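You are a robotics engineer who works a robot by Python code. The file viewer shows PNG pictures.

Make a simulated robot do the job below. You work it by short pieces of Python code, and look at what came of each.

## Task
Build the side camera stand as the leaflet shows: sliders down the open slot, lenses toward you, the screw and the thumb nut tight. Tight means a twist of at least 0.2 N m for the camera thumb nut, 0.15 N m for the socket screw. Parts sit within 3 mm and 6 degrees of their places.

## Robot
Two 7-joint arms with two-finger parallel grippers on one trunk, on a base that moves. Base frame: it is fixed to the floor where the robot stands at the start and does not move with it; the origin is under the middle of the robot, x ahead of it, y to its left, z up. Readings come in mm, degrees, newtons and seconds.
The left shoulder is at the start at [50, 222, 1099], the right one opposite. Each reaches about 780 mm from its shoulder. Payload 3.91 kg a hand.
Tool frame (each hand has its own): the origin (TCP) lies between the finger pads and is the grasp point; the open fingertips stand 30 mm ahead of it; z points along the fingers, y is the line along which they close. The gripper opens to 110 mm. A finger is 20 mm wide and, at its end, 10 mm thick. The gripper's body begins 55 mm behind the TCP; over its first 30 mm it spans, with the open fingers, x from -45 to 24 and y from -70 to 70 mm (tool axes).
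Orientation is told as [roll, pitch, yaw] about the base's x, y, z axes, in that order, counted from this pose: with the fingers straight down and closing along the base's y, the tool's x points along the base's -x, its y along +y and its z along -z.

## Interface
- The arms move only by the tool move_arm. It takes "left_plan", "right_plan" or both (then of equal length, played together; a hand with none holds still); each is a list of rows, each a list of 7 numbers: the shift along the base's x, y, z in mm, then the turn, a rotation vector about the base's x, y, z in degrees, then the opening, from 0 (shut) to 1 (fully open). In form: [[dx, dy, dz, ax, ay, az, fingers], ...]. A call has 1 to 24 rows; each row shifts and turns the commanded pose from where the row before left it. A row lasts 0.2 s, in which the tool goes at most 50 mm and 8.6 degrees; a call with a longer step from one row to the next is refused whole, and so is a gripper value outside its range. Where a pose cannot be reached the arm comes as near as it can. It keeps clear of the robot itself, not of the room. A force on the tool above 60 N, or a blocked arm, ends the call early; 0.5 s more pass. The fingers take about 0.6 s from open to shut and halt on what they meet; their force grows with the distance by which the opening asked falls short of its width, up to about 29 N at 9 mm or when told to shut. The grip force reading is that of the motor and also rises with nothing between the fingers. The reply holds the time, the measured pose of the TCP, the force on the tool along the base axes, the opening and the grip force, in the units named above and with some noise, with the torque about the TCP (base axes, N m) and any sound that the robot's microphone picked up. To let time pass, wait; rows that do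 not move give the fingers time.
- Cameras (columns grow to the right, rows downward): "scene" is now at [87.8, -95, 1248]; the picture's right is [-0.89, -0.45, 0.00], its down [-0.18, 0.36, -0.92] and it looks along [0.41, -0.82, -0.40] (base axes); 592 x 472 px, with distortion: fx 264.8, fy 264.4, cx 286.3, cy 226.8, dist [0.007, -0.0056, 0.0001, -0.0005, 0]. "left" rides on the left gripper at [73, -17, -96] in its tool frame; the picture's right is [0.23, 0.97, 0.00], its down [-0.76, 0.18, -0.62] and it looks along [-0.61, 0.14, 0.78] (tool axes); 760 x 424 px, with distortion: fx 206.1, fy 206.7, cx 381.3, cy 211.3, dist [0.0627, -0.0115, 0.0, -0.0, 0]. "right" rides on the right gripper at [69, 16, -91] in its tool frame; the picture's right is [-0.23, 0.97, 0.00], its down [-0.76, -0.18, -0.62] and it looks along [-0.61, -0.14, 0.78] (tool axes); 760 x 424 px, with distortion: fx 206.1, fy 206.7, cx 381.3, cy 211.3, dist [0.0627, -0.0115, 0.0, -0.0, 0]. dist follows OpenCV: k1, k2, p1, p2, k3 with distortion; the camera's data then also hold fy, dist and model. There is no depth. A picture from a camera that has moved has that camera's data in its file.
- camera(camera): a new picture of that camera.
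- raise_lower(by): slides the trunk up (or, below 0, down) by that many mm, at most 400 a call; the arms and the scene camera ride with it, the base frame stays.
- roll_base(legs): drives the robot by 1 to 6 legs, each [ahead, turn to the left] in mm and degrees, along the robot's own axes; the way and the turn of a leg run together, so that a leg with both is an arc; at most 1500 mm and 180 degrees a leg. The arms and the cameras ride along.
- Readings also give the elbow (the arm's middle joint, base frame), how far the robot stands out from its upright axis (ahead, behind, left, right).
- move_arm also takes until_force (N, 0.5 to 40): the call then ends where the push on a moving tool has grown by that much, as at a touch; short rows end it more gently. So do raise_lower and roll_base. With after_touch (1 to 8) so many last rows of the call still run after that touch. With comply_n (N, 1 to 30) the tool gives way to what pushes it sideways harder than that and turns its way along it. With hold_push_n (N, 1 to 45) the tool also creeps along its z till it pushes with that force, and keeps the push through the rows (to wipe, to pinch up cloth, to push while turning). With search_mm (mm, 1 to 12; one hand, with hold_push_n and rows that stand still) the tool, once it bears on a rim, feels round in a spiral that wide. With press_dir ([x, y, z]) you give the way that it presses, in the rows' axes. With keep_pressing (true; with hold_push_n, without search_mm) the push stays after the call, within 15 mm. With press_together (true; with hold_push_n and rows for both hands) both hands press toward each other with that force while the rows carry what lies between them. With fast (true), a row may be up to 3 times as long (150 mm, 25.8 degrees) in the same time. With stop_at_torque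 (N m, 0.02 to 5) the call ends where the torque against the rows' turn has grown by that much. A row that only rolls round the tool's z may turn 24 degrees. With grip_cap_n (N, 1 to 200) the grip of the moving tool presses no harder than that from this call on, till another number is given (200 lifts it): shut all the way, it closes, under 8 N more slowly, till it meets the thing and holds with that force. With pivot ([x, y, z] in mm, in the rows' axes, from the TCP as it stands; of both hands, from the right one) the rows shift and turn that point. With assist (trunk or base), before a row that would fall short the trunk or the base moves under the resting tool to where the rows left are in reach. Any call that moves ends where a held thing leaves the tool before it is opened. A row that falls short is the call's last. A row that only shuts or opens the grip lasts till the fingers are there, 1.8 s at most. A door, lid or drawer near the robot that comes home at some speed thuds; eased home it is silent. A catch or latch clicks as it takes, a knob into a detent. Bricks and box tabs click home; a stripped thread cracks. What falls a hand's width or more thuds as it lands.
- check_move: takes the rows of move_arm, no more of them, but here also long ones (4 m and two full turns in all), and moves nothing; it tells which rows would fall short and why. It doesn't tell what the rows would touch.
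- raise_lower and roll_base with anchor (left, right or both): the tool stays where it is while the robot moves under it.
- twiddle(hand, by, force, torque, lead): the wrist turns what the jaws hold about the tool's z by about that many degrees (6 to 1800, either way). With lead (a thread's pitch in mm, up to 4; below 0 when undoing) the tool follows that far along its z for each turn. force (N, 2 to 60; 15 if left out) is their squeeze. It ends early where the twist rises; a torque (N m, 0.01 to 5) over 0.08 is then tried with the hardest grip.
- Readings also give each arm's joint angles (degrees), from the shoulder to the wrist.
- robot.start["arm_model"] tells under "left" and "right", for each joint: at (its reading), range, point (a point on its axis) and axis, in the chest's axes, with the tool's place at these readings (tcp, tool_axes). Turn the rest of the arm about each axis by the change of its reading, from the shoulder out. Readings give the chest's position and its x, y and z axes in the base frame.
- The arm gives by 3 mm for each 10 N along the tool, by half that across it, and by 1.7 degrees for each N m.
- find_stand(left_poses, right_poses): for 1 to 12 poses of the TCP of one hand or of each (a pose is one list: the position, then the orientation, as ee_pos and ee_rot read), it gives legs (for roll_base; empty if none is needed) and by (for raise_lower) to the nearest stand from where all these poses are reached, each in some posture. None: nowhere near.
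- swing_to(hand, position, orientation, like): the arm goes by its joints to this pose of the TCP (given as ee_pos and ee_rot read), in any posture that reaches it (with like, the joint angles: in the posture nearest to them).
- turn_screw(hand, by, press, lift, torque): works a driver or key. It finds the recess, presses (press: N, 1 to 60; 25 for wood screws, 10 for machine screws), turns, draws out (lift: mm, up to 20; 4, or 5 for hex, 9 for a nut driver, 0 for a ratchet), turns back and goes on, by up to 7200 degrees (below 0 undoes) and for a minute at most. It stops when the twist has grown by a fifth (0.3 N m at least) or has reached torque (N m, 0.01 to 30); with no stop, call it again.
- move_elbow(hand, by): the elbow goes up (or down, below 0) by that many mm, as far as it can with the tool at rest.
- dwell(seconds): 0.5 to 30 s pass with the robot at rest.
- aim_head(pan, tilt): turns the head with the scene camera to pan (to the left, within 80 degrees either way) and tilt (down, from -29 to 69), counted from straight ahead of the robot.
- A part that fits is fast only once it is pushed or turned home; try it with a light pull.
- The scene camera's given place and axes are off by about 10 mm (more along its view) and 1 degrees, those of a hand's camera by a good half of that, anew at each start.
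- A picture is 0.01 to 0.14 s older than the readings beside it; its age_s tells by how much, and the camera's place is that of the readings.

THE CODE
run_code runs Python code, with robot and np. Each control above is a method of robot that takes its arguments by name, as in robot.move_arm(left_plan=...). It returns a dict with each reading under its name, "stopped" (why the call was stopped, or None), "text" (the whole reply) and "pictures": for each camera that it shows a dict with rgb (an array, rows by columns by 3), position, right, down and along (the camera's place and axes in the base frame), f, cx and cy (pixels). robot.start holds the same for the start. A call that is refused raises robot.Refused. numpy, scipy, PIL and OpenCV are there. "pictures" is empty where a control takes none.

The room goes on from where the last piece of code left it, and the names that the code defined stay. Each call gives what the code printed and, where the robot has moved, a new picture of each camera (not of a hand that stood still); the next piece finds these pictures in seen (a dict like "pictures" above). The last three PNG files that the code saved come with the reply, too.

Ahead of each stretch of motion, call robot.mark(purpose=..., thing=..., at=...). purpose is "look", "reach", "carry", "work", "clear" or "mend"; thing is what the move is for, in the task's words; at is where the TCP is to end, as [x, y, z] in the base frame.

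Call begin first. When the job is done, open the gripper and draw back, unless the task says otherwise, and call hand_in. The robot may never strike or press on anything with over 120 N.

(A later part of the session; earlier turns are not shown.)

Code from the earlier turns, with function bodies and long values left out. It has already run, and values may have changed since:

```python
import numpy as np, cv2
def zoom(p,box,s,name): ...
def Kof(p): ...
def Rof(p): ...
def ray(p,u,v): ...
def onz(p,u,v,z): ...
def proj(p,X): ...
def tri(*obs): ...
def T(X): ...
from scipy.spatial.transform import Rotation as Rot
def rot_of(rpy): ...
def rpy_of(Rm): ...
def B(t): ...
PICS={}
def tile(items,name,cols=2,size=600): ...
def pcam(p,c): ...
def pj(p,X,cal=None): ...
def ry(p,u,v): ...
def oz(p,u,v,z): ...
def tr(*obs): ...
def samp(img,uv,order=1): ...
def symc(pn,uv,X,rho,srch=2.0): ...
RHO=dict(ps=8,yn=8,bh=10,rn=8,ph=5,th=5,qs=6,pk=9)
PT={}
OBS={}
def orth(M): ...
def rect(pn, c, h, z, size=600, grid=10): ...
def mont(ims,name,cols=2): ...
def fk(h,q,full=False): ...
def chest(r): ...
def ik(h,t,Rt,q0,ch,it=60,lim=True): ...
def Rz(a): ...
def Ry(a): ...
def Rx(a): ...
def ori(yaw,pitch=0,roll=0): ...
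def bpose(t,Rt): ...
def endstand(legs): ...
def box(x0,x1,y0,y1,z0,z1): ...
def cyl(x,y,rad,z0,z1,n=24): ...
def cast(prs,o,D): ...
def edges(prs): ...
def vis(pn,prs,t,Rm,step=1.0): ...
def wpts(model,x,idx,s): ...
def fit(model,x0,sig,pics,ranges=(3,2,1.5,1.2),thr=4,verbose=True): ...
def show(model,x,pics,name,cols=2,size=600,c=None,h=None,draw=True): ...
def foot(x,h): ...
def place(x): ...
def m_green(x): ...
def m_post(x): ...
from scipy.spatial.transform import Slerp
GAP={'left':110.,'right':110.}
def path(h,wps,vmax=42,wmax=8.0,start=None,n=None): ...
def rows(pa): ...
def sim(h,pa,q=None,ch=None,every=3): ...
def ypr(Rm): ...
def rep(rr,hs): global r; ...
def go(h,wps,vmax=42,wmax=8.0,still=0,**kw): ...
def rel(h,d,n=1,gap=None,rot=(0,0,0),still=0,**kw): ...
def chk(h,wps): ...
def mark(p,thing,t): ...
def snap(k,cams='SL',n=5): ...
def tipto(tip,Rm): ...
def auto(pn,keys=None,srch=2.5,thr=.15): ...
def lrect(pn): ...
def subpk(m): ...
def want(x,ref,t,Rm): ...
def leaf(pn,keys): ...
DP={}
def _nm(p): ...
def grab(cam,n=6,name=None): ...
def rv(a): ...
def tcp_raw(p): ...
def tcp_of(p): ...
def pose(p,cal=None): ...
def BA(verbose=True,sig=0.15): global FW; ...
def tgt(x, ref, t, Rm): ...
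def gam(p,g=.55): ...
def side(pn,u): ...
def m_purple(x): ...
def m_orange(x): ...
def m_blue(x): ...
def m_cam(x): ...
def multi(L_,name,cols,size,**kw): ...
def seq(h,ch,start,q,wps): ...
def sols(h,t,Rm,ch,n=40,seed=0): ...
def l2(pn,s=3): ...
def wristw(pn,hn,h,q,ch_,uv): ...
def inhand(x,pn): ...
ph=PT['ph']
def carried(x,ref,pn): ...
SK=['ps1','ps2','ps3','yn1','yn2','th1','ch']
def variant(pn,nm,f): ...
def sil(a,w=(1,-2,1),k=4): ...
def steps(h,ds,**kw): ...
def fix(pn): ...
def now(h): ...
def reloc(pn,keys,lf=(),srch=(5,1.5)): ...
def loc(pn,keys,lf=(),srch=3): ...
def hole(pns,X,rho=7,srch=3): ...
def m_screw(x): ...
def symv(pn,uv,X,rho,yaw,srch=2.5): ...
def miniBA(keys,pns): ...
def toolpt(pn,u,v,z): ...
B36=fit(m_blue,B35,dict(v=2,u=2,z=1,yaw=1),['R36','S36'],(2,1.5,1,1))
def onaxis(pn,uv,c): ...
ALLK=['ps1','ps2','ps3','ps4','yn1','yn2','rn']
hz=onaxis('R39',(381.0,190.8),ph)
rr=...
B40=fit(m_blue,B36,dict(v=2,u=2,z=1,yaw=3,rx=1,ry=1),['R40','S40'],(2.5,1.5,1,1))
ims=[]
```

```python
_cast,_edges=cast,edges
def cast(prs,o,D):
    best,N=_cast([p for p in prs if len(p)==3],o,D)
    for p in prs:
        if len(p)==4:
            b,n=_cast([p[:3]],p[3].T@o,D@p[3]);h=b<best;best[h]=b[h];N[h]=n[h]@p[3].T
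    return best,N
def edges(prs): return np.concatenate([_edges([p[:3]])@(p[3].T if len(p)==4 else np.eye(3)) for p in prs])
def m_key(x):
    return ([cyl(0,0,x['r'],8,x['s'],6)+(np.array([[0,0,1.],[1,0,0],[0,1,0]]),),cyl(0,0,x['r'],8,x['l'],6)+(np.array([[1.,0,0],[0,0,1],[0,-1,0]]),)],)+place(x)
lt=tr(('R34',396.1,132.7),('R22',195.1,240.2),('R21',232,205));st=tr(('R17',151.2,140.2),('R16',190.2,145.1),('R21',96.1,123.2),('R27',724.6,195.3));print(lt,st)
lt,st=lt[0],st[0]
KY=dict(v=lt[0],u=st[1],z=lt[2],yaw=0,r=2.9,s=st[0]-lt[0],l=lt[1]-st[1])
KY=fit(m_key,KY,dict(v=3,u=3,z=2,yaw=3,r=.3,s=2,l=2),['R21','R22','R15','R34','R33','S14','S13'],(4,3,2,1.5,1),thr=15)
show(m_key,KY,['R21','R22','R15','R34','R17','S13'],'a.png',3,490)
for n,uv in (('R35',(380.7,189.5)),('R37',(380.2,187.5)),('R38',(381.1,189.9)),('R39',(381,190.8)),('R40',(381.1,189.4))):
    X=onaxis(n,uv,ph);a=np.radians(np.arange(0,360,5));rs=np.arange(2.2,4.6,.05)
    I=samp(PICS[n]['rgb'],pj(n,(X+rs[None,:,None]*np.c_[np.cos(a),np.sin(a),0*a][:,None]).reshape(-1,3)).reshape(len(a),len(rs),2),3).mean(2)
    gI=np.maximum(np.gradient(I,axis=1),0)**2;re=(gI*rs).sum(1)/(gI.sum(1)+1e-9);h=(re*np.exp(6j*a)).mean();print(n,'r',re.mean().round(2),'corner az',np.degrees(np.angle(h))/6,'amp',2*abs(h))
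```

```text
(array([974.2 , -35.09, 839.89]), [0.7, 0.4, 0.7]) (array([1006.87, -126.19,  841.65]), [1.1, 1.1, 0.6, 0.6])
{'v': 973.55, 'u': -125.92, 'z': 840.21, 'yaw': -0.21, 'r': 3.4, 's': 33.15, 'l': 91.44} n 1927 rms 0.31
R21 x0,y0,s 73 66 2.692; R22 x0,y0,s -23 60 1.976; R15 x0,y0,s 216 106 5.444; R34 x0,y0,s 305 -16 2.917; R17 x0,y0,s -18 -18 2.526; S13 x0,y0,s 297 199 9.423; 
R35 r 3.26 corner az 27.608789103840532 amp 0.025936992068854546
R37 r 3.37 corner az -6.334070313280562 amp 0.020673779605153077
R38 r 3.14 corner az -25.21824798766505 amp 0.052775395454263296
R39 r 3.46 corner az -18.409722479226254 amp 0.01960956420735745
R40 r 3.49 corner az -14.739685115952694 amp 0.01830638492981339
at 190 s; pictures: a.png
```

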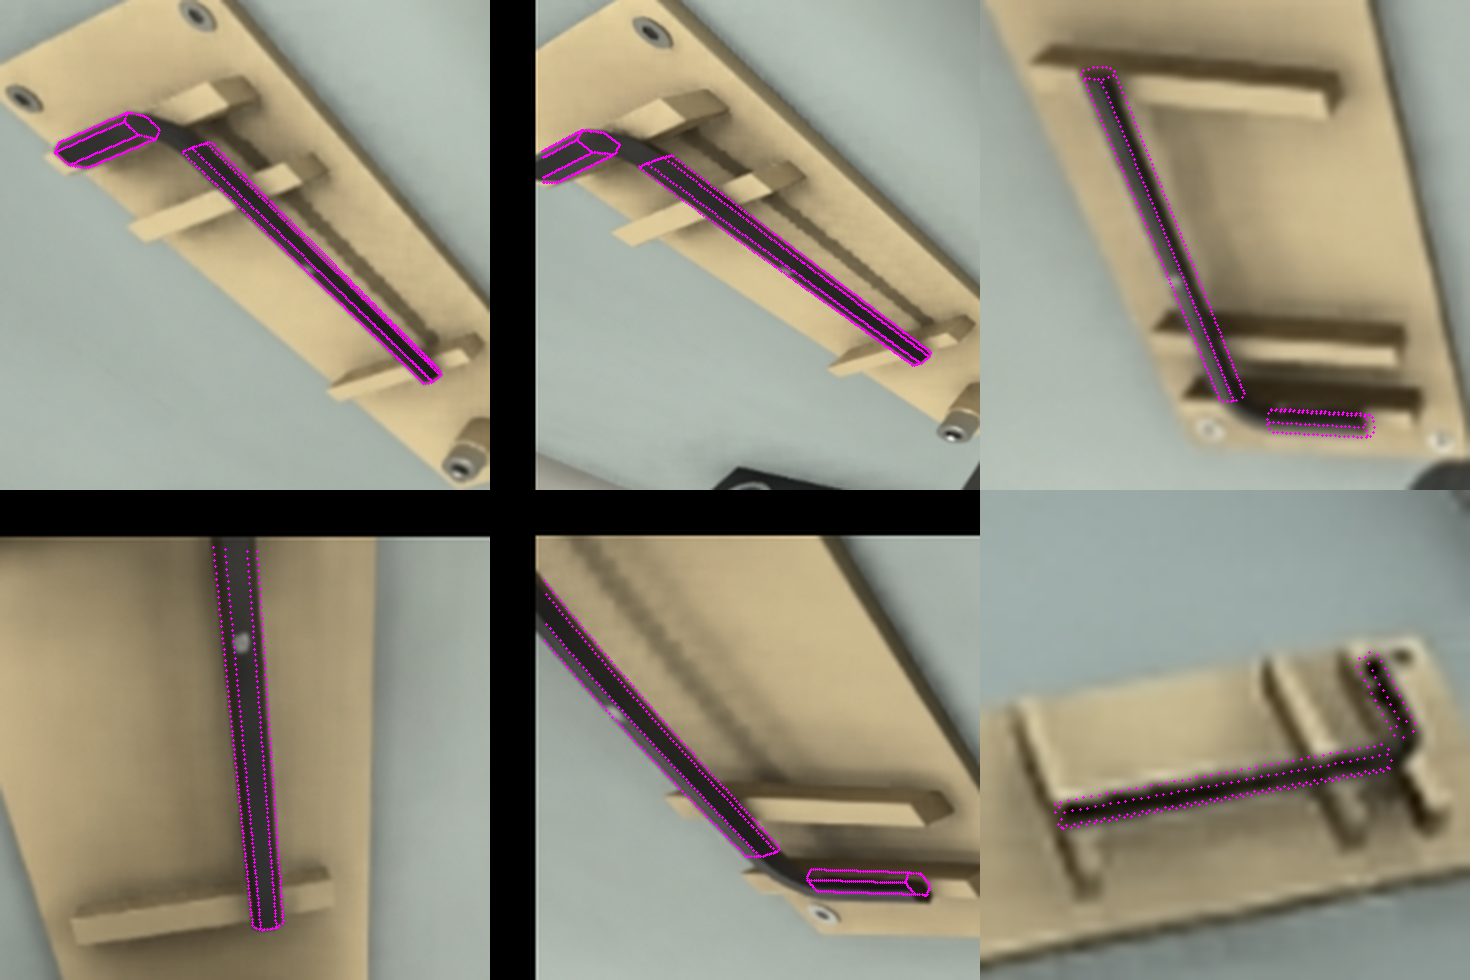

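```python
print('supports',oz('R21',73+135/2.692,66+232/2.692,837.2),oz('R21',73+333/2.692,66+397/2.692,837.2))
RK_=np.array([[0,-1,0],[-.8660254,0,-.5],[.5,0,-.8660254]]).T   # tool axes in key frame
gk=np.array([0,63,0.])-25.5*RK_[:,2]
pk,Rk=place(KY);Rg=Rk@RK_;tg=pk+Rk@gk;print(tg,ypr(Rg))
def keyuse(phi):
    x=np.array([0,0,-1.]);y=Rz(phi)[:,0];return np.c_[x,y,np.cross(x,y)]
so=np.array([838.5,239.2,1032.5])
def kpose(phi,h): Rm=keyuse(phi);return so+[0,0,33.15+h]+Rm@gk,Rm@RK_
fix('R40');t0,Rr=now('right')
W1=[(t0+[0,0,22],Rr,20),(t0+[20,-45,36],Rr,20),([935,10,985],ori(92)@Ry(-18)),(tg-28*Rg[:,2],Rg,16)]
print(ypr(W1[2][1]))
q=sim('right',path('right',W1+[(tg,Rg)]))
mid=Rot.from_matrix([Rg,kpose(55,0)[1]]);sl=Slerp([0,1],mid)
W2=[(tg+[-8,0,35],Rg),([950,70,1040],sl(.42).as_matrix()),(kpose(55,30)[0]+[15,-50,0],sl(.85).as_matrix()),kpose(55,8)]
q=sim('right',path('right',W2+[kpose(55,-3),kpose(20,-3),kpose(-15,-3)],start=(tg,Rg)),q)
chk('right',W1+[(tg,Rg)]+W2+[kpose(55,-3),kpose(20,-3),kpose(-15,-3)])
```

```text
supports [1018.14 -105.25  837.2 ] [1018.46  -36.92  837.2 ]
[961.03 -62.87 862.29] [ 89.79   0.   -30.  ]
[ 92. -18.   0.]
0 [ 839.  239. 1057.] [  83.   31.  -69.  107.   89. -108.    0.] err 0.1 elbow [ 902.  -28. 1158.]
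3 [ 870.  169. 1090.] [  92.   48.  -73.  113.   98. -104.   -5.] err 0.0 elbow [ 898. -113. 1197.]
6 [ 914.   69. 1037.] [ 82.  75. -73. 120.  96. -88. -20.] err 0.0 elbow [ 839. -241. 1178.]
9 [938. -12. 965.] [ 71.  93. -79. 123.  87. -67. -29.] err 0.0 elbow [ 770. -304. 1188.]
12 [944. -61. 901.] [ 60.  96. -90. 131.  43. -59.  -5.] err 0.0 elbow [ 759. -310. 1191.]
14 [961. -63. 862.] [ 56.  90. -93. 125.  32. -57.   3.] err 0.0 elbow [ 780. -296. 1173.]
0 [961. -63. 862.] [ 56.  90. -92. 125.  32. -57.   3.] err 0.0 elbow [ 780. -296. 1173.]
3 [952. -42. 950.] [ 66.  93. -79. 129.  65. -71. -12.] err 0.0 elbow [ 770. -303. 1188.]
6 [ 951.   50. 1027.] [ 77.  74. -69. 112.  93. -93.  -7.] err 0.0 elbow [ 842. -235. 1169.]
9 [ 937.  139. 1081.] [ 82.  57. -67.  94. 112. -99.   5.] err 0.0 elbow [ 884. -160. 1169.]
12 [ 908.  228. 1108.] [ 81.  44. -65.  82. 126. -93.  15.] err 0.0 elbow [ 900.  -97. 1157.]
15 [ 894.  275. 1075.] [ 71.  42. -63.  83. 130. -79.  21.] err 0.0 elbow [ 894.  -91. 1117.]
18 [ 905.  246. 1075.] [ 65.  58. -61. 102. 122. -57.  39.] err 0.0 elbow [ 874. -169. 1121.]
21 [ 902.  220. 1075.] [ 66.  70. -65. 121.  99. -37.  73.] err 0.0 elbow [ 847. -225. 1145.]
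24 [ 894.  202. 1075.] [ 65.  75. -67. 134.  63. -37. 116.] err 0.0 elbow [ 833. -245. 1154.]
every row is in reach
at 190 s; pictures: scene
```

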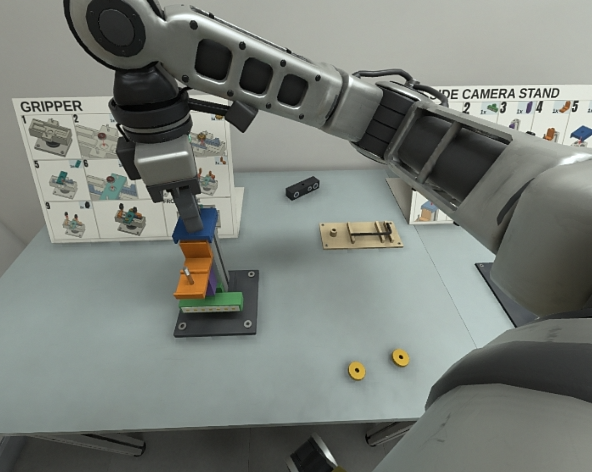

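```python
W1[2]=([935,10,985],ori(95,0,-18),18)
mark('reach','hex key',tg);go('right',W1);snap(41,'SR')
loc('S41',SK[:5]);loc('R41',['ch'],srch=4)
for k in ('ln1','ln3'):
    c,f=symv('R41',pj('R41',PT[k])[0],PT[k],9,33,2.5);print(k,c,f)
    if f<.2:OBS[(k,'R41')]=c
loc('R41',['th1','th2','th3','th4'],srch=2.5)
K41=fit(m_key,KY,dict(v=2,u=2,z=1,yaw=1),['R41'],(4,3,2,1.5,1),thr=15)
B41=fit(m_blue,B40,dict(v=2,u=2,yaw=3),['S41'],(2,1.5,1,1))
multi([(m_key,K41,'R41'),(m_blue,B41,'S41')],'a.png',2,700)
```

```text
{"right joints allow a turn about the tool's z of": [170.0, -170.0], 'stops so far': 1}
right t=192.4 [943.42 -60.8  885.41] [ 89.88   0.2  -30.06] F [0.94 0.08 0.5 ] M [0.01 0.04 0.  ] gap 16.7 0.0 q [  67.   94. -100.  132.   34.  -62.    1.] el [ 769. -304. 1177.] chest z 1179.8
ps1 [-0. -0.] 0.03 | ps2 [0. 0.] 0.05 | ps3 [ 0. -0.] 0.06 | yn1 [0.1 0. ] 0.02 | yn2 [0.1 0.2] 0.01 | 
S41 DP [ 0.13  0.02 -0.17 -0.   -0.    0.02] maxres 0.08
ch [ 0.1 -0.6] 0.02 | 
R41 DP [-0.09  0.43  0.5   0.04 -0.05  0.05] maxres 0.01
ln1 [292.05 209.34] 0.21109066864948028
ln3 [322.46 238.24] 0.2801075235532373

R41 DP [-0.09  0.43  0.5   0.04 -0.05  0.05] maxres 0.01
{'v': 974.63, 'u': -125.14, 'z': 838.49, 'yaw': -0.26} n 446 rms 0.24
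{'v': 839.46, 'u': 238.99, 'yaw': -1.35} n 200 rms 0.23
R41 x0,y0,s 273 60 4.545; 
S41 x0,y0,s 162 192 11.29;
at 192 s; pictures: scene, right, a.png
```

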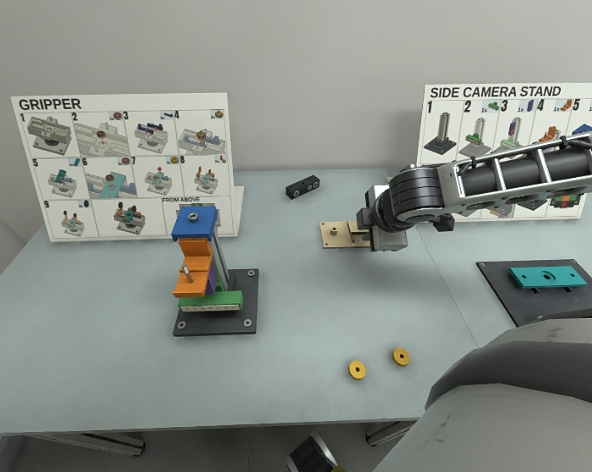

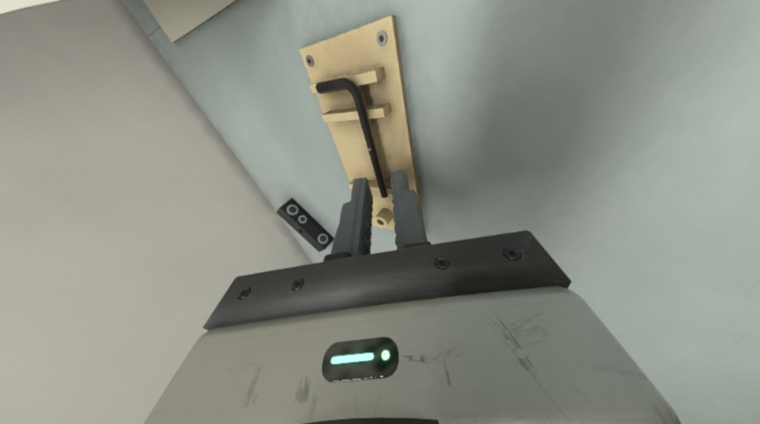

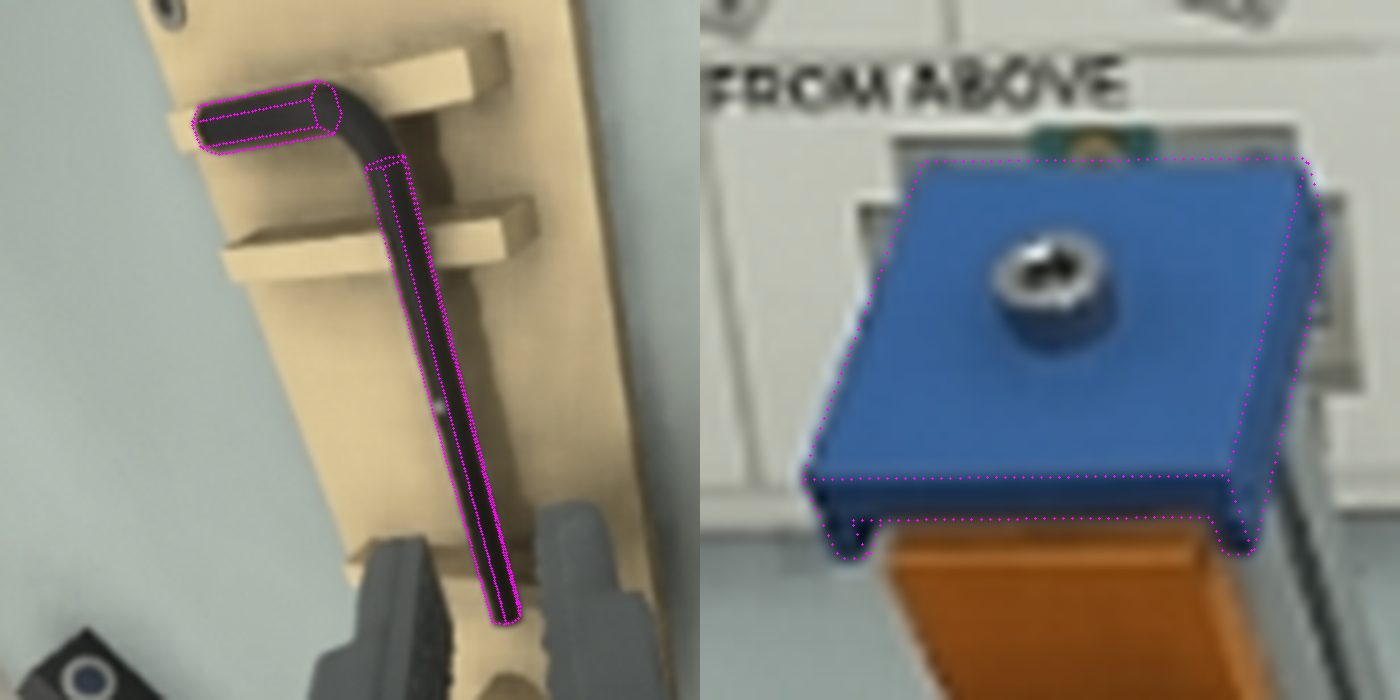

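```python
fix('R41');pk,Rk=place(K41);Rg=Rk@RK_;tg=pk+Rk@gk;print(tg)
go('right',[(tg-16*Rg[:,2],Rg,16),(tg,Rg,16)],vmax=8,until_force=4)
rel('right',[0,0,0],gap=0)
snap(42,'R');DP['R42']=DP['R41']
K42=fit(m_key,dict(K41,ry=0),dict(v=2,u=2,z=1.5,yaw=1,ry=5),['R42'],(4,3,2,1.5,1),thr=15);inhand(K42,'R42')
show(m_key,K42,['R42'],'a.png',1,700)
```

```text
[962.16 -62.08 860.57]
STOPPED stopped in row 6 (right hand): the force on the tool changed by as much as was asked; the commanded pose now lies on the row's line, as far along as the tool got
{"right joints allow a turn about the tool's z of": [170.0, -170.0], 'stops so far': 1, 'stopped in row 6 (right hand)': "the force on the tool changed by as much as was asked; the commanded pose now lies on the row's line, as far along as the tool got"}
right t=194.5 [962.24 -63.07 861.15] [ 89.23  -0.18 -29.94] F [0.27 0.31 0.1 ] M [ 0.01 -0.    0.01] gap 16.7 0.1 q [  65.   90. -101.  125.   33.  -57.    2.] el [ 778. -298. 1173.] chest z 1179.8
{'left_mean force': [-0.03, 0.35, 0.35], 'right_mean force': [-0.09, 0.19, 0.1], "right joints allow a turn about the tool's z of": [170.0, -170.0], 'stops so far': 1}
right t=195.1 [962.22 -63.06 860.95] [ 89.23  -0.19 -29.93] F [ 0.13 -0.18  0.4 ] M [-0.   -0.01 -0.02] gap 4.8 29.1 q [  65.   90. -101.  125.   33.  -57.    2.] el [ 778. -298. 1173.] chest z 1179.8
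{'v': 975.89, 'u': -124.82, 'z': 836.58, 'yaw': -1.49, 'ry': -0.87} n 294 rms 0.23
tip in part [-0.41 62.11 -1.12] tool y in part [-50.06  -0.55 -27.88] tool z [ 27.87   0.58 -50.06]
R42 x0,y0,s 280 73 5.469;
at 195 s; pictures: scene, right, a.png
```

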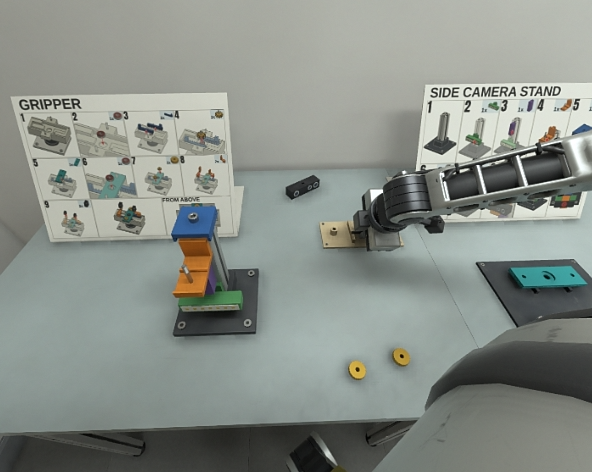

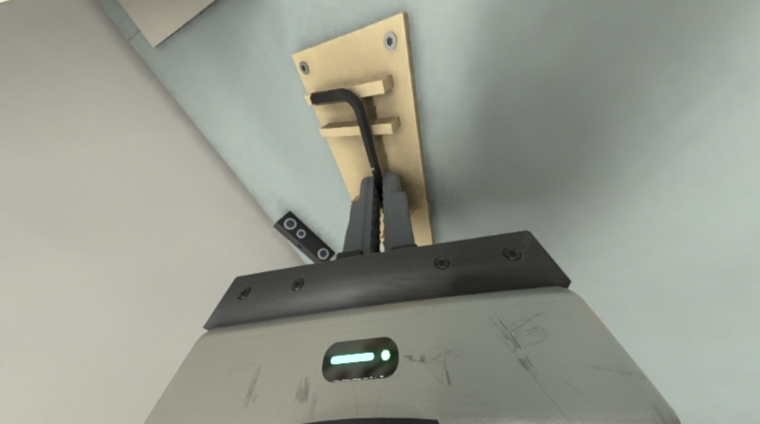

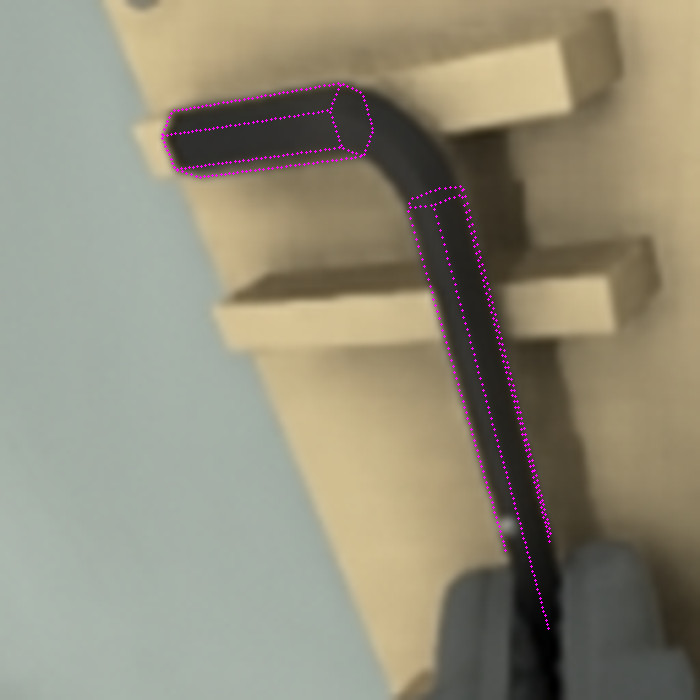

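```python
for n,d in dict(R41=dict(th3=(382,38),th4=(310,61.5)),R42=dict(th3=(390.5,41.5),th4=(304,67.5)),R21=dict(th3=(147,71),th4=(82,102)),R22=dict(th3=(59,76)),R27=dict(th3=(634,183),th4=(688,204))).items():
    for k,uv in d.items():
        c,f=symc(n,uv,PT[k],4,1.5);print(n,k,c-uv,round(f,2),end='|');OBS[(k,n)]=c if np.linalg.norm(c-uv)<1.5 else np.array(uv,float)
auto('R42',['ch'],3)
miniBA(['th3','th4'],['R41','R42','R21','R22','R27'])
KY2=fit(m_key,KY,dict(v=3,u=3,z=2,yaw=3,r=.3,s=2,l=2),['R21','R22','R41','R15','R34','S14'],(2,1.5,1),thr=15)
K42=fit(m_key,dict(KY2,ry=0),dict(v=2,u=2,z=.3,yaw=1,ry=3),['R42'],(3,2,1.5,1),thr=15);inhand(K42,'R42');print(tcp_of('R42')[0])
show(m_key,K42,['R42'],'a.png',1,600)
```

```text
R41 th3 [-0.95  0.18] 0.16|R41 th4 [-0.57 -0.93] 0.28|R42 th3 [-1.35 -0.49] 0.12|R42 th4 [-0.53  0.11] 0.41|R21 th3 [-1.51  0.54] 0.3|R21 th4 [-0.39  0.27] 0.35|R22 th3 [-1.16  0.37] 0.41|R27 th3 [-0.25  0.34] 0.21|R27 th4 [-0.8   0.07] 0.15|ch [ 0.4 -0.6] 0.03 | 

 {'th3': array([ 955.64, -141.86,  826.24]), 'th4': array([1018.77, -142.01,  827.1 ])} {'R41': array([-0.92,  0.09,  1.41, -0.19, -0.04,  0.03]), 'R42': array([-0.42, -0.26,  1.57, -0.01, -0.11,  0.19]), 'R21': array([ 1.62, -0.69,  1.45, -0.18,  0.16,  0.02]), 'R22': array([0.91, 0.13, 2.2 , 0.05, 0.01, 0.09]), 'R27': array([-0.13,  1.06,  1.38,  0.06, -0.32,  0.16])} []
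{'v': 973.61, 'u': -125.91, 'z': 839.94, 'yaw': -0.25, 'r': 3.4, 's': 32.96, 'l': 91.46} n 1890 rms 0.31
{'v': 974.21, 'u': -125.77, 'z': 839.63, 'yaw': -1.3, 'ry': -0.11} n 302 rms 0.25
tip in part [ 1.19 62.42 -3.08] tool y in part [-49.66  -0.53 -28.59] tool z [ 28.58   0.51 -49.66]
[961.8  -63.32 862.52]
R42 x0,y0,s 279 72 4.615;
at 195 s; pictures: a.png
```

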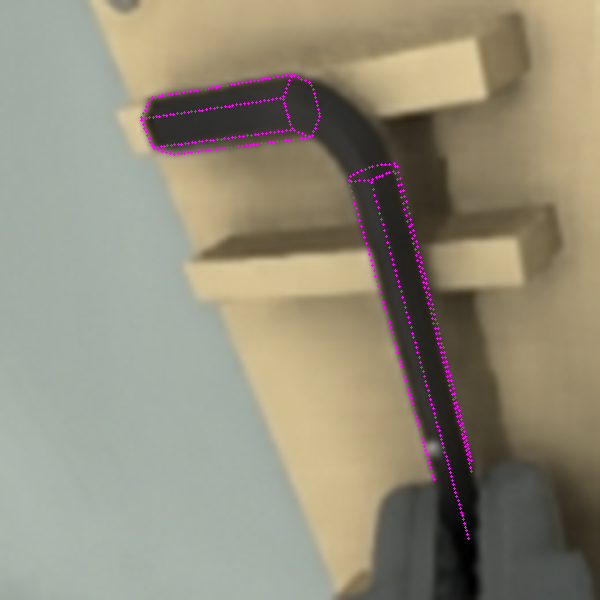

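```python
fix('R42');t0,Rg=tcp_of('R42');KEYHOME=(t0.copy(),Rg.copy())
def kp(x,ref,phi,h): return want(x,ref,so+[0,0,33+h],keyuse(phi))
tk,Rk=kp(K42,'R42',58,7);sl=Slerp([0,1],Rot.from_matrix([Rg,Rk]))
W2=[(t0+[-6,0,35],Rg),([950,70,1040],sl(.42).as_matrix()),(tk+[15,-50,24],sl(.85).as_matrix()),(tk,Rk)]
mark('carry','hex key',tk-[0,0,10]);go('right',W2,vmax=34,wmax=7);snap(43,'SR')
loc('S43',SK);reloc('R43',ALLK)
def place(x):
    t=np.array([x['v'],x['u'],x['z']]);Rm=Rz(x['yaw'])@Ry(x.get('ry',0))@Rx(x.get('rx',0));return t,Rm
# key model with its origin at the short leg's tip, z up along that leg, x along the long leg
def m_key2(x):
    return ([cyl(0,0,x['r'],0,x['s']-8,6),cyl(x['s'],0,x['r'],8,x['l'],6)+(np.array([[0,0,1.],[0,-1,0],[1,0,0]]),)],)+place(x)
p,Rm=place(K42);Rm2=Rm@keyuse(0).T;p2=p+Rm@[33,0,0];ta,Ra=tcp_of('R42');tb_,Rb_=tcp_of('R43');D=Rb_@Ra.T;p2=tb_+D@(p2-ta);a=Rot.from_matrix(D@Rm2).as_euler('ZYX',degrees=True);print('pred',p2,a)
K43=fit(m_key2,dict(v=p2[0],u=p2[1],z=p2[2],yaw=a[0],ry=a[1],rx=a[2],r=3.4,s=33,l=91.4),dict(v=3,u=3,z=3,yaw=3,rx=3,ry=3),['R43','S43'],(4,3,2,1.5,1),thr=12)
show(m_key2,K43,['R43','S43'],'a.png',2,700)
```

```text
{"right joints allow a turn about the tool's z of": [170.0, -190.0], 'stops so far': 1}
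right t=198.8 [ 893.32  279.54 1084.5 ] [57.87 -0.98 59.96] F [-0.58 -0.04 -0.6 ] M [ 0.    0.01 -0.05] gap 4.8 29.2 q [ 79.  38. -71.  74. 137. -86.  11.] el [ 899.  -63. 1139.] chest z 1182.9
ps1 [ 0.1 -0. ] 0.03 | ps2 [ 0.1 -0. ] 0.04 | ps3 [0. 0.] 0.12 | yn1 [ 0.1 -0. ] 0.01 | yn2 [ 0.1 -0. ] 0.0 | th1 [-0.  -0.1] 0.01 | ch [-0.  0.] 0.08 | 
S43 DP [-0.03  0.06 -0.03  0.01 -0.   -0.01] maxres 0.11
ps2 [4.6 3. ] 0.04 | ps4 [2.2 0.4] 0.05 | rn [2.8 0.1] 0.01 | 
R43 DP [ 0.77 -2.    0.3  -0.14  0.02  0.04] maxres 0.19
ps2 [ 0. -0.] 0.04 | ps3 [-0.3 -0.4] 0.02 | ps4 [-0.2 -0. ] 0.05 | rn [0.1 0. ] 0.01 | 
R43 DP [ 1.45 -1.13 -0.04 -0.3   0.18  0.13] maxres 0.21
pred [ 842.57  237.58 1037.72] [58.18  0.08 -0.12]
{'v': 843.79, 'u': 236.49, 'z': 1038.52, 'yaw': 58.5, 'rx': -0.88, 'ry': 0.08} n 448 rms 0.27
R43 x0,y0,s 280 73 5.469; S43 x0,y0,s 149 166 12.963;
at 199 s; pictures: scene, right, a.png
```

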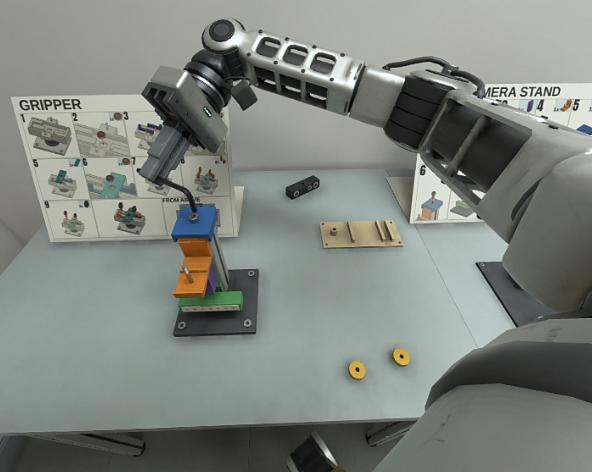

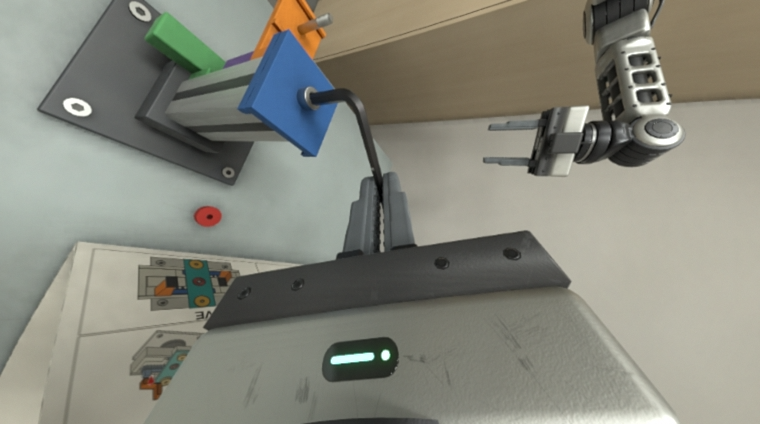

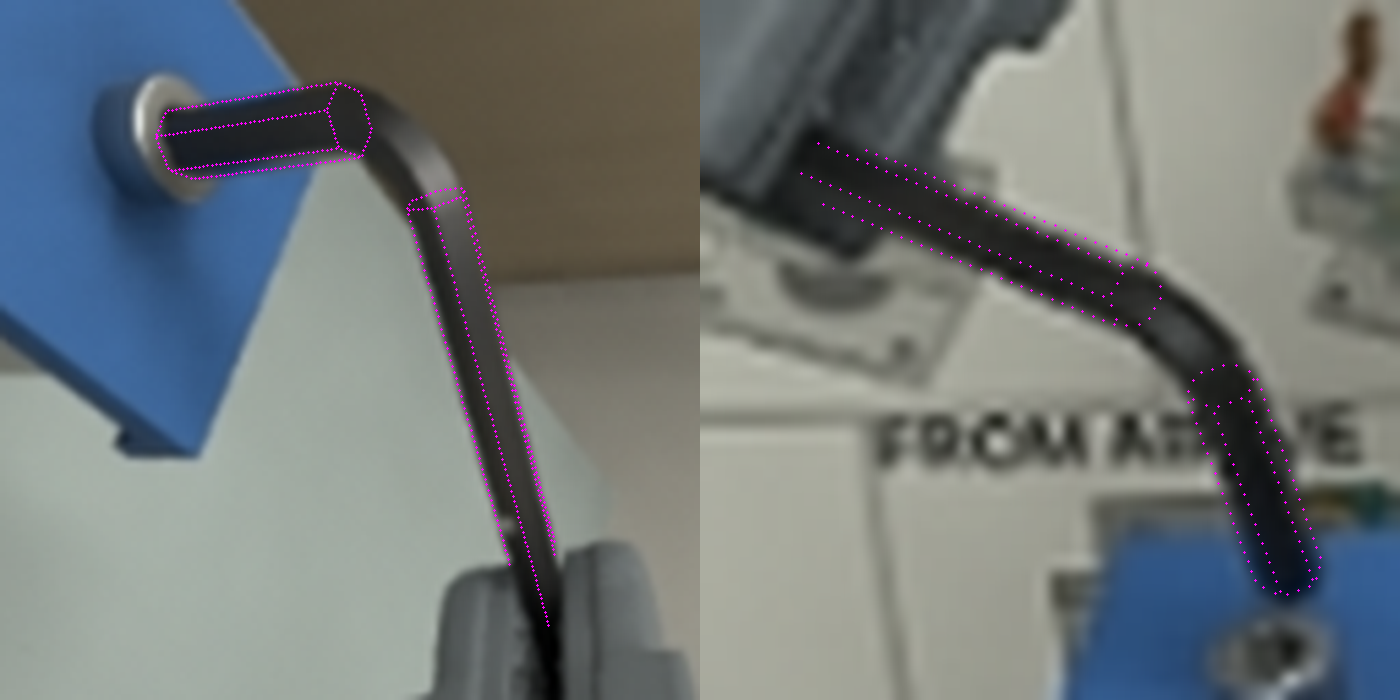

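```python
s43=tr(('R43',312.0,97.7),('S43',192.5,216.3));print(s43,hole(['S41'],so,6))
B43=fit(m_blue,B41,dict(v=2,u=2,z=1,yaw=3,rx=.5,ry=.5),['S43','R43'],(2,1.5,1,1))
so2=(s43[0]+so)/2;d=so2+[0,0,2.5]-np.array([K43['v'],K43['u'],K43['z']]);print(d)
steps('right',[d*.35,d*.4,d*.25])
snap(44,'SR');loc('S44',SK);reloc('R44',ALLK,['lfb'],(6,1.5))
K44=fit(m_key2,carried(K43,'R43','R44'),dict(v=3,u=3,z=3,yaw=1,rx=1,ry=1),['R44','S44'],(2,1.5,1),thr=12)
B44=fit(m_blue,B43,dict(v=2,u=2,z=1),['S44','R44'],(2,1.5,1,1))
def m_both(x):
    prs,t,Rm=m_key2(x);c=Rm.T@(so-t);return prs+[cyl(c[0],c[1],6.4,c[2]-8,c[2])],t,Rm
show(m_both,K44,['R44','S44'],'a.png',2,600,c=so+[0,0,4],h=16);show(m_both,K44,['R44','S44'],'b.png',2,600,c=so+[0,0,4],h=16,draw=False)
```

```text
(array([ 838.73,  239.58, 1031.58]), [0.4, 0.4]) [ 837.84  238.69 1032.5 ]
{'v': 840.14, 'u': 239.92, 'z': 1024.12, 'yaw': -0.84, 'rx': -0.52, 'ry': -0.18} n 644 rms 0.29
[-5.17  2.9  -3.97]
{"right joints allow a turn about the tool's z of": [170.0, -190.0], 'stops so far': 1}
right t=199.7 [ 888.21  282.87 1080.8 ] [57.98 -0.83 59.87] F [-0.23 -0.44  0.1 ] M [ 0.03  0.01 -0.02] gap 4.8 29.1 q [ 78.  37. -71.  75. 136. -86.  12.] el [ 901.  -62. 1138.] chest z 1182.9
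ps1 [ 0.1 -0. ] 0.03 | ps2 [0.1 0. ] 0.05 | ps3 [0. 0.] 0.11 | yn1 [ 0.1 -0. ] 0.01 | yn2 [0. 0.] 0.0 | th1 [-0.  -0.1] 0.01 | ch [-0.1  0. ] 0.07 | 
S44 DP [ 0.06  0.05 -0.03  0.01  0.01 -0.01] maxres 0.10
ps2 [3.3 1.9] 0.07 | ps3 [4.2 0.5] 0.01 | ps4 [ 1.5 -0.1] 0.03 | rn [ 2.1 -0.4] 0.01 | 
lfb [-2.   1.6] 0.95 | 
R44 DP [ 1.74 -0.95  0.84 -0.19  0.16  0.01] maxres 0.25
ps2 [0.1 0.1] 0.06 | ps3 [-0.2 -0.1] 0.02 | ps4 [-0.2  0. ] 0.03 | rn [0.2 0.1] 0.01 | 
lfb [ 0.1 -0. ] 0.95 | 
R44 DP [ 1.71 -0.96  0.86 -0.19  0.15  0.01] maxres 0.25
pred [ 838.95  239.94 1035.74] [58.5   0.12 -0.94]
{'v': 839.37, 'u': 239.78, 'z': 1035.43, 'yaw': 58.33, 'rx': -2.06, 'ry': -0.23} n 420 rms 0.24
{'v': 840.88, 'u': 239.81, 'z': 1025.64} n 601 rms 0.24
R44 x0,y0,s 287 72 12.0; S44 x0,y0,s 179 201 25.0; 
R44 x0,y0,s 287 72 12.0; S44 x0,y0,s 179 201 25.0;
at 200 s; pictures: scene, right, a.png, b.png
```

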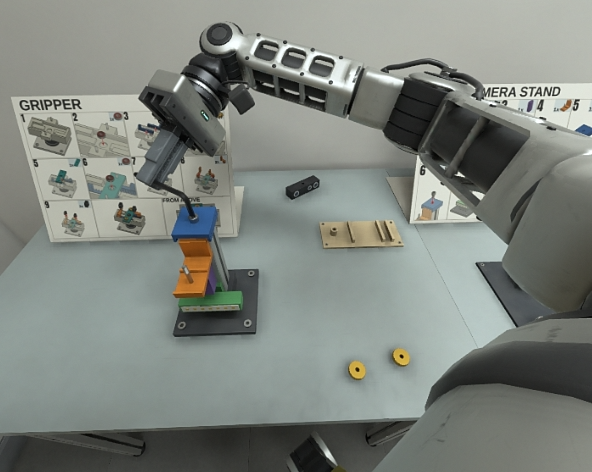

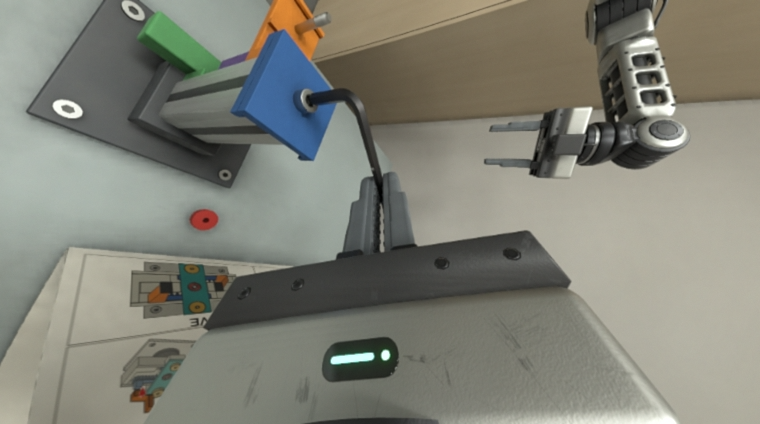

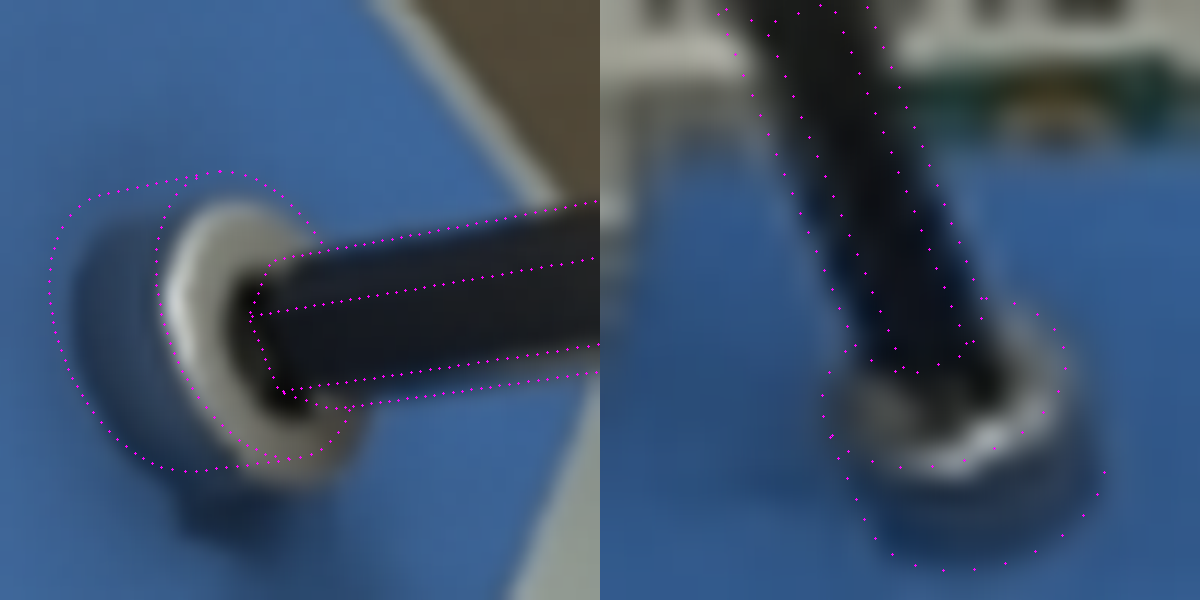

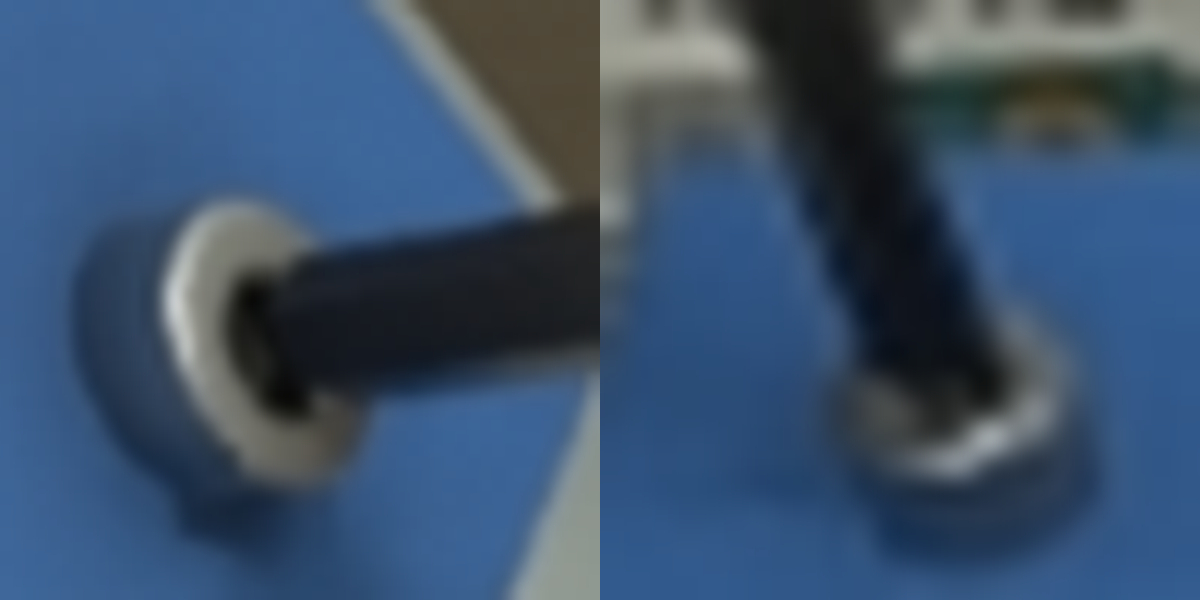

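```python
s44=tr(('R44',308.7,100.25),('S44',192.4,216.0));print(s44)
PT['so']=np.array([838.3,239.1,1032.4]);RHO['so']=6;OBS[('so','R44')]=np.array([308.7,100.25]);miniBA([],['R44'])
K44=fit(m_key2,dict(K44,v=838.5,u=239,rx=-1),dict(v=3,u=3,z=3,yaw=1,rx=.5,ry=1),['R44','S44'],(3,2,1.5,1),thr=12)
s44=tr(('R44',308.7,100.25),('S44',192.4,216.0));print(s44)
d=s44[0]-np.array([K44['v'],K44['u'],K44['z']]);print(d)
```

```text
(array([ 839.07,  239.79, 1031.82]), [0.5, 0.5])

 {} {'R44': array([ 0.35, -1.96,  1.01,  0.03, -0.14, -0.06])} []
{'v': 838.02, 'u': 239.15, 'z': 1035.43, 'yaw': 58.04, 'rx': -1.31, 'ry': -0.68} n 424 rms 0.24
(array([ 838.3 ,  239.08, 1032.31]), [0.1, 0.1])
[ 0.28 -0.06 -3.12]
at 200 s; pictures: none, as the robot has not moved
```

```python
mark('work','socket screw',tcp_of('R44')[0]-[0,0,6])
steps('right',[[.15,-.05,-1]]+[[0,0,-.8]]*9,until_force=2)
def keylook(k,prev,pk):
    snap(k,'SR');S_,R_='S%d'%k,'R%d'%k;loc(S_,SK);DP[R_]=DP[pk]*0;reloc(R_,ALLK,(),(6,1.5))
    x=fit(m_key2,carried(prev,pk,R_),dict(v=3,u=3,z=3,yaw=4,rx=3,ry=3),[R_,S_],(3,2,1.5,1),thr=12)
    show(m_both,x,[R_,S_],'a.png',2,600);show(m_both,x,[R_,S_],'b.png',2,600,c=so+[0,0,4],h=16,draw=False);return x
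K45=keylook(45,K44,'R44')
```

```text
STOPPED stopped in row 7 (right hand): the force on the tool changed by as much as was asked; the commanded pose now lies on the row's line, as far along as the tool got
{"right joints allow a turn about the tool's z of": [170.0, -190.0], 'stops so far': 1, 'stopped in row 7 (right hand)': "the force on the tool changed by as much as was asked; the commanded pose now lies on the row's line, as far along as the tool got"}
right t=201.6 [ 887.44  282.19 1077.43] [57.91 -0.79 59.94] F [-0.35  0.85 -0.1 ] M [-0.01  0.02 -0.02] gap 4.8 28.8 q [ 78.  38. -71.  75. 136. -86.  11.] el [ 899.  -62. 1136.] chest z 1182.8
ps1 [ 0. -0.] 0.02 | ps2 [0. 0.] 0.04 | ps3 [-0.  0.] 0.1 | yn1 [0.1 0. ] 0.01 | yn2 [-0.   0.1] 0.0 | th1 [-0.  -0.1] 0.01 | ch [-0.1  0. ] 0.07 | 
S45 DP [ 0.06  0.   -0.05  0.    0.   -0.01] maxres 0.10
ps2 [4.1 1.7] 0.05 | ps3 [ 5.3 -0.2] 0.01 | ps4 [ 1.8 -0.5] 0.04 | rn [ 2.7 -1. ] 0.06 | 
R45 DP [ 2.48 -0.72  0.61 -0.29  0.19  0.07] maxres 0.30
ps2 [0.1 0.1] 0.05 | ps3 [-0.1 -0.1] 0.02 | ps4 [-0.2 -0. ] 0.04 | rn [ 0.3 -0. ] 0.06 | 
R45 DP [ 2.46 -0.74  0.63 -0.28  0.19  0.07] maxres 0.30
pred [ 839.07  239.4  1032.28] [58.1  -0.21 -1.13]
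{'v': 839.65, 'u': 238.79, 'z': 1032.44, 'yaw': 58.28, 'rx': -2.72, 'ry': 0.17} n 421 rms 0.23
R45 x0,y0,s 272 71 4.615; S45 x0,y0,s 146 173 10.0; 
R45 x0,y0,s 292 72 12.0; S45 x0,y0,s 179 201 25.0;
at 202 s; pictures: scene, right, a.png, b.png
```

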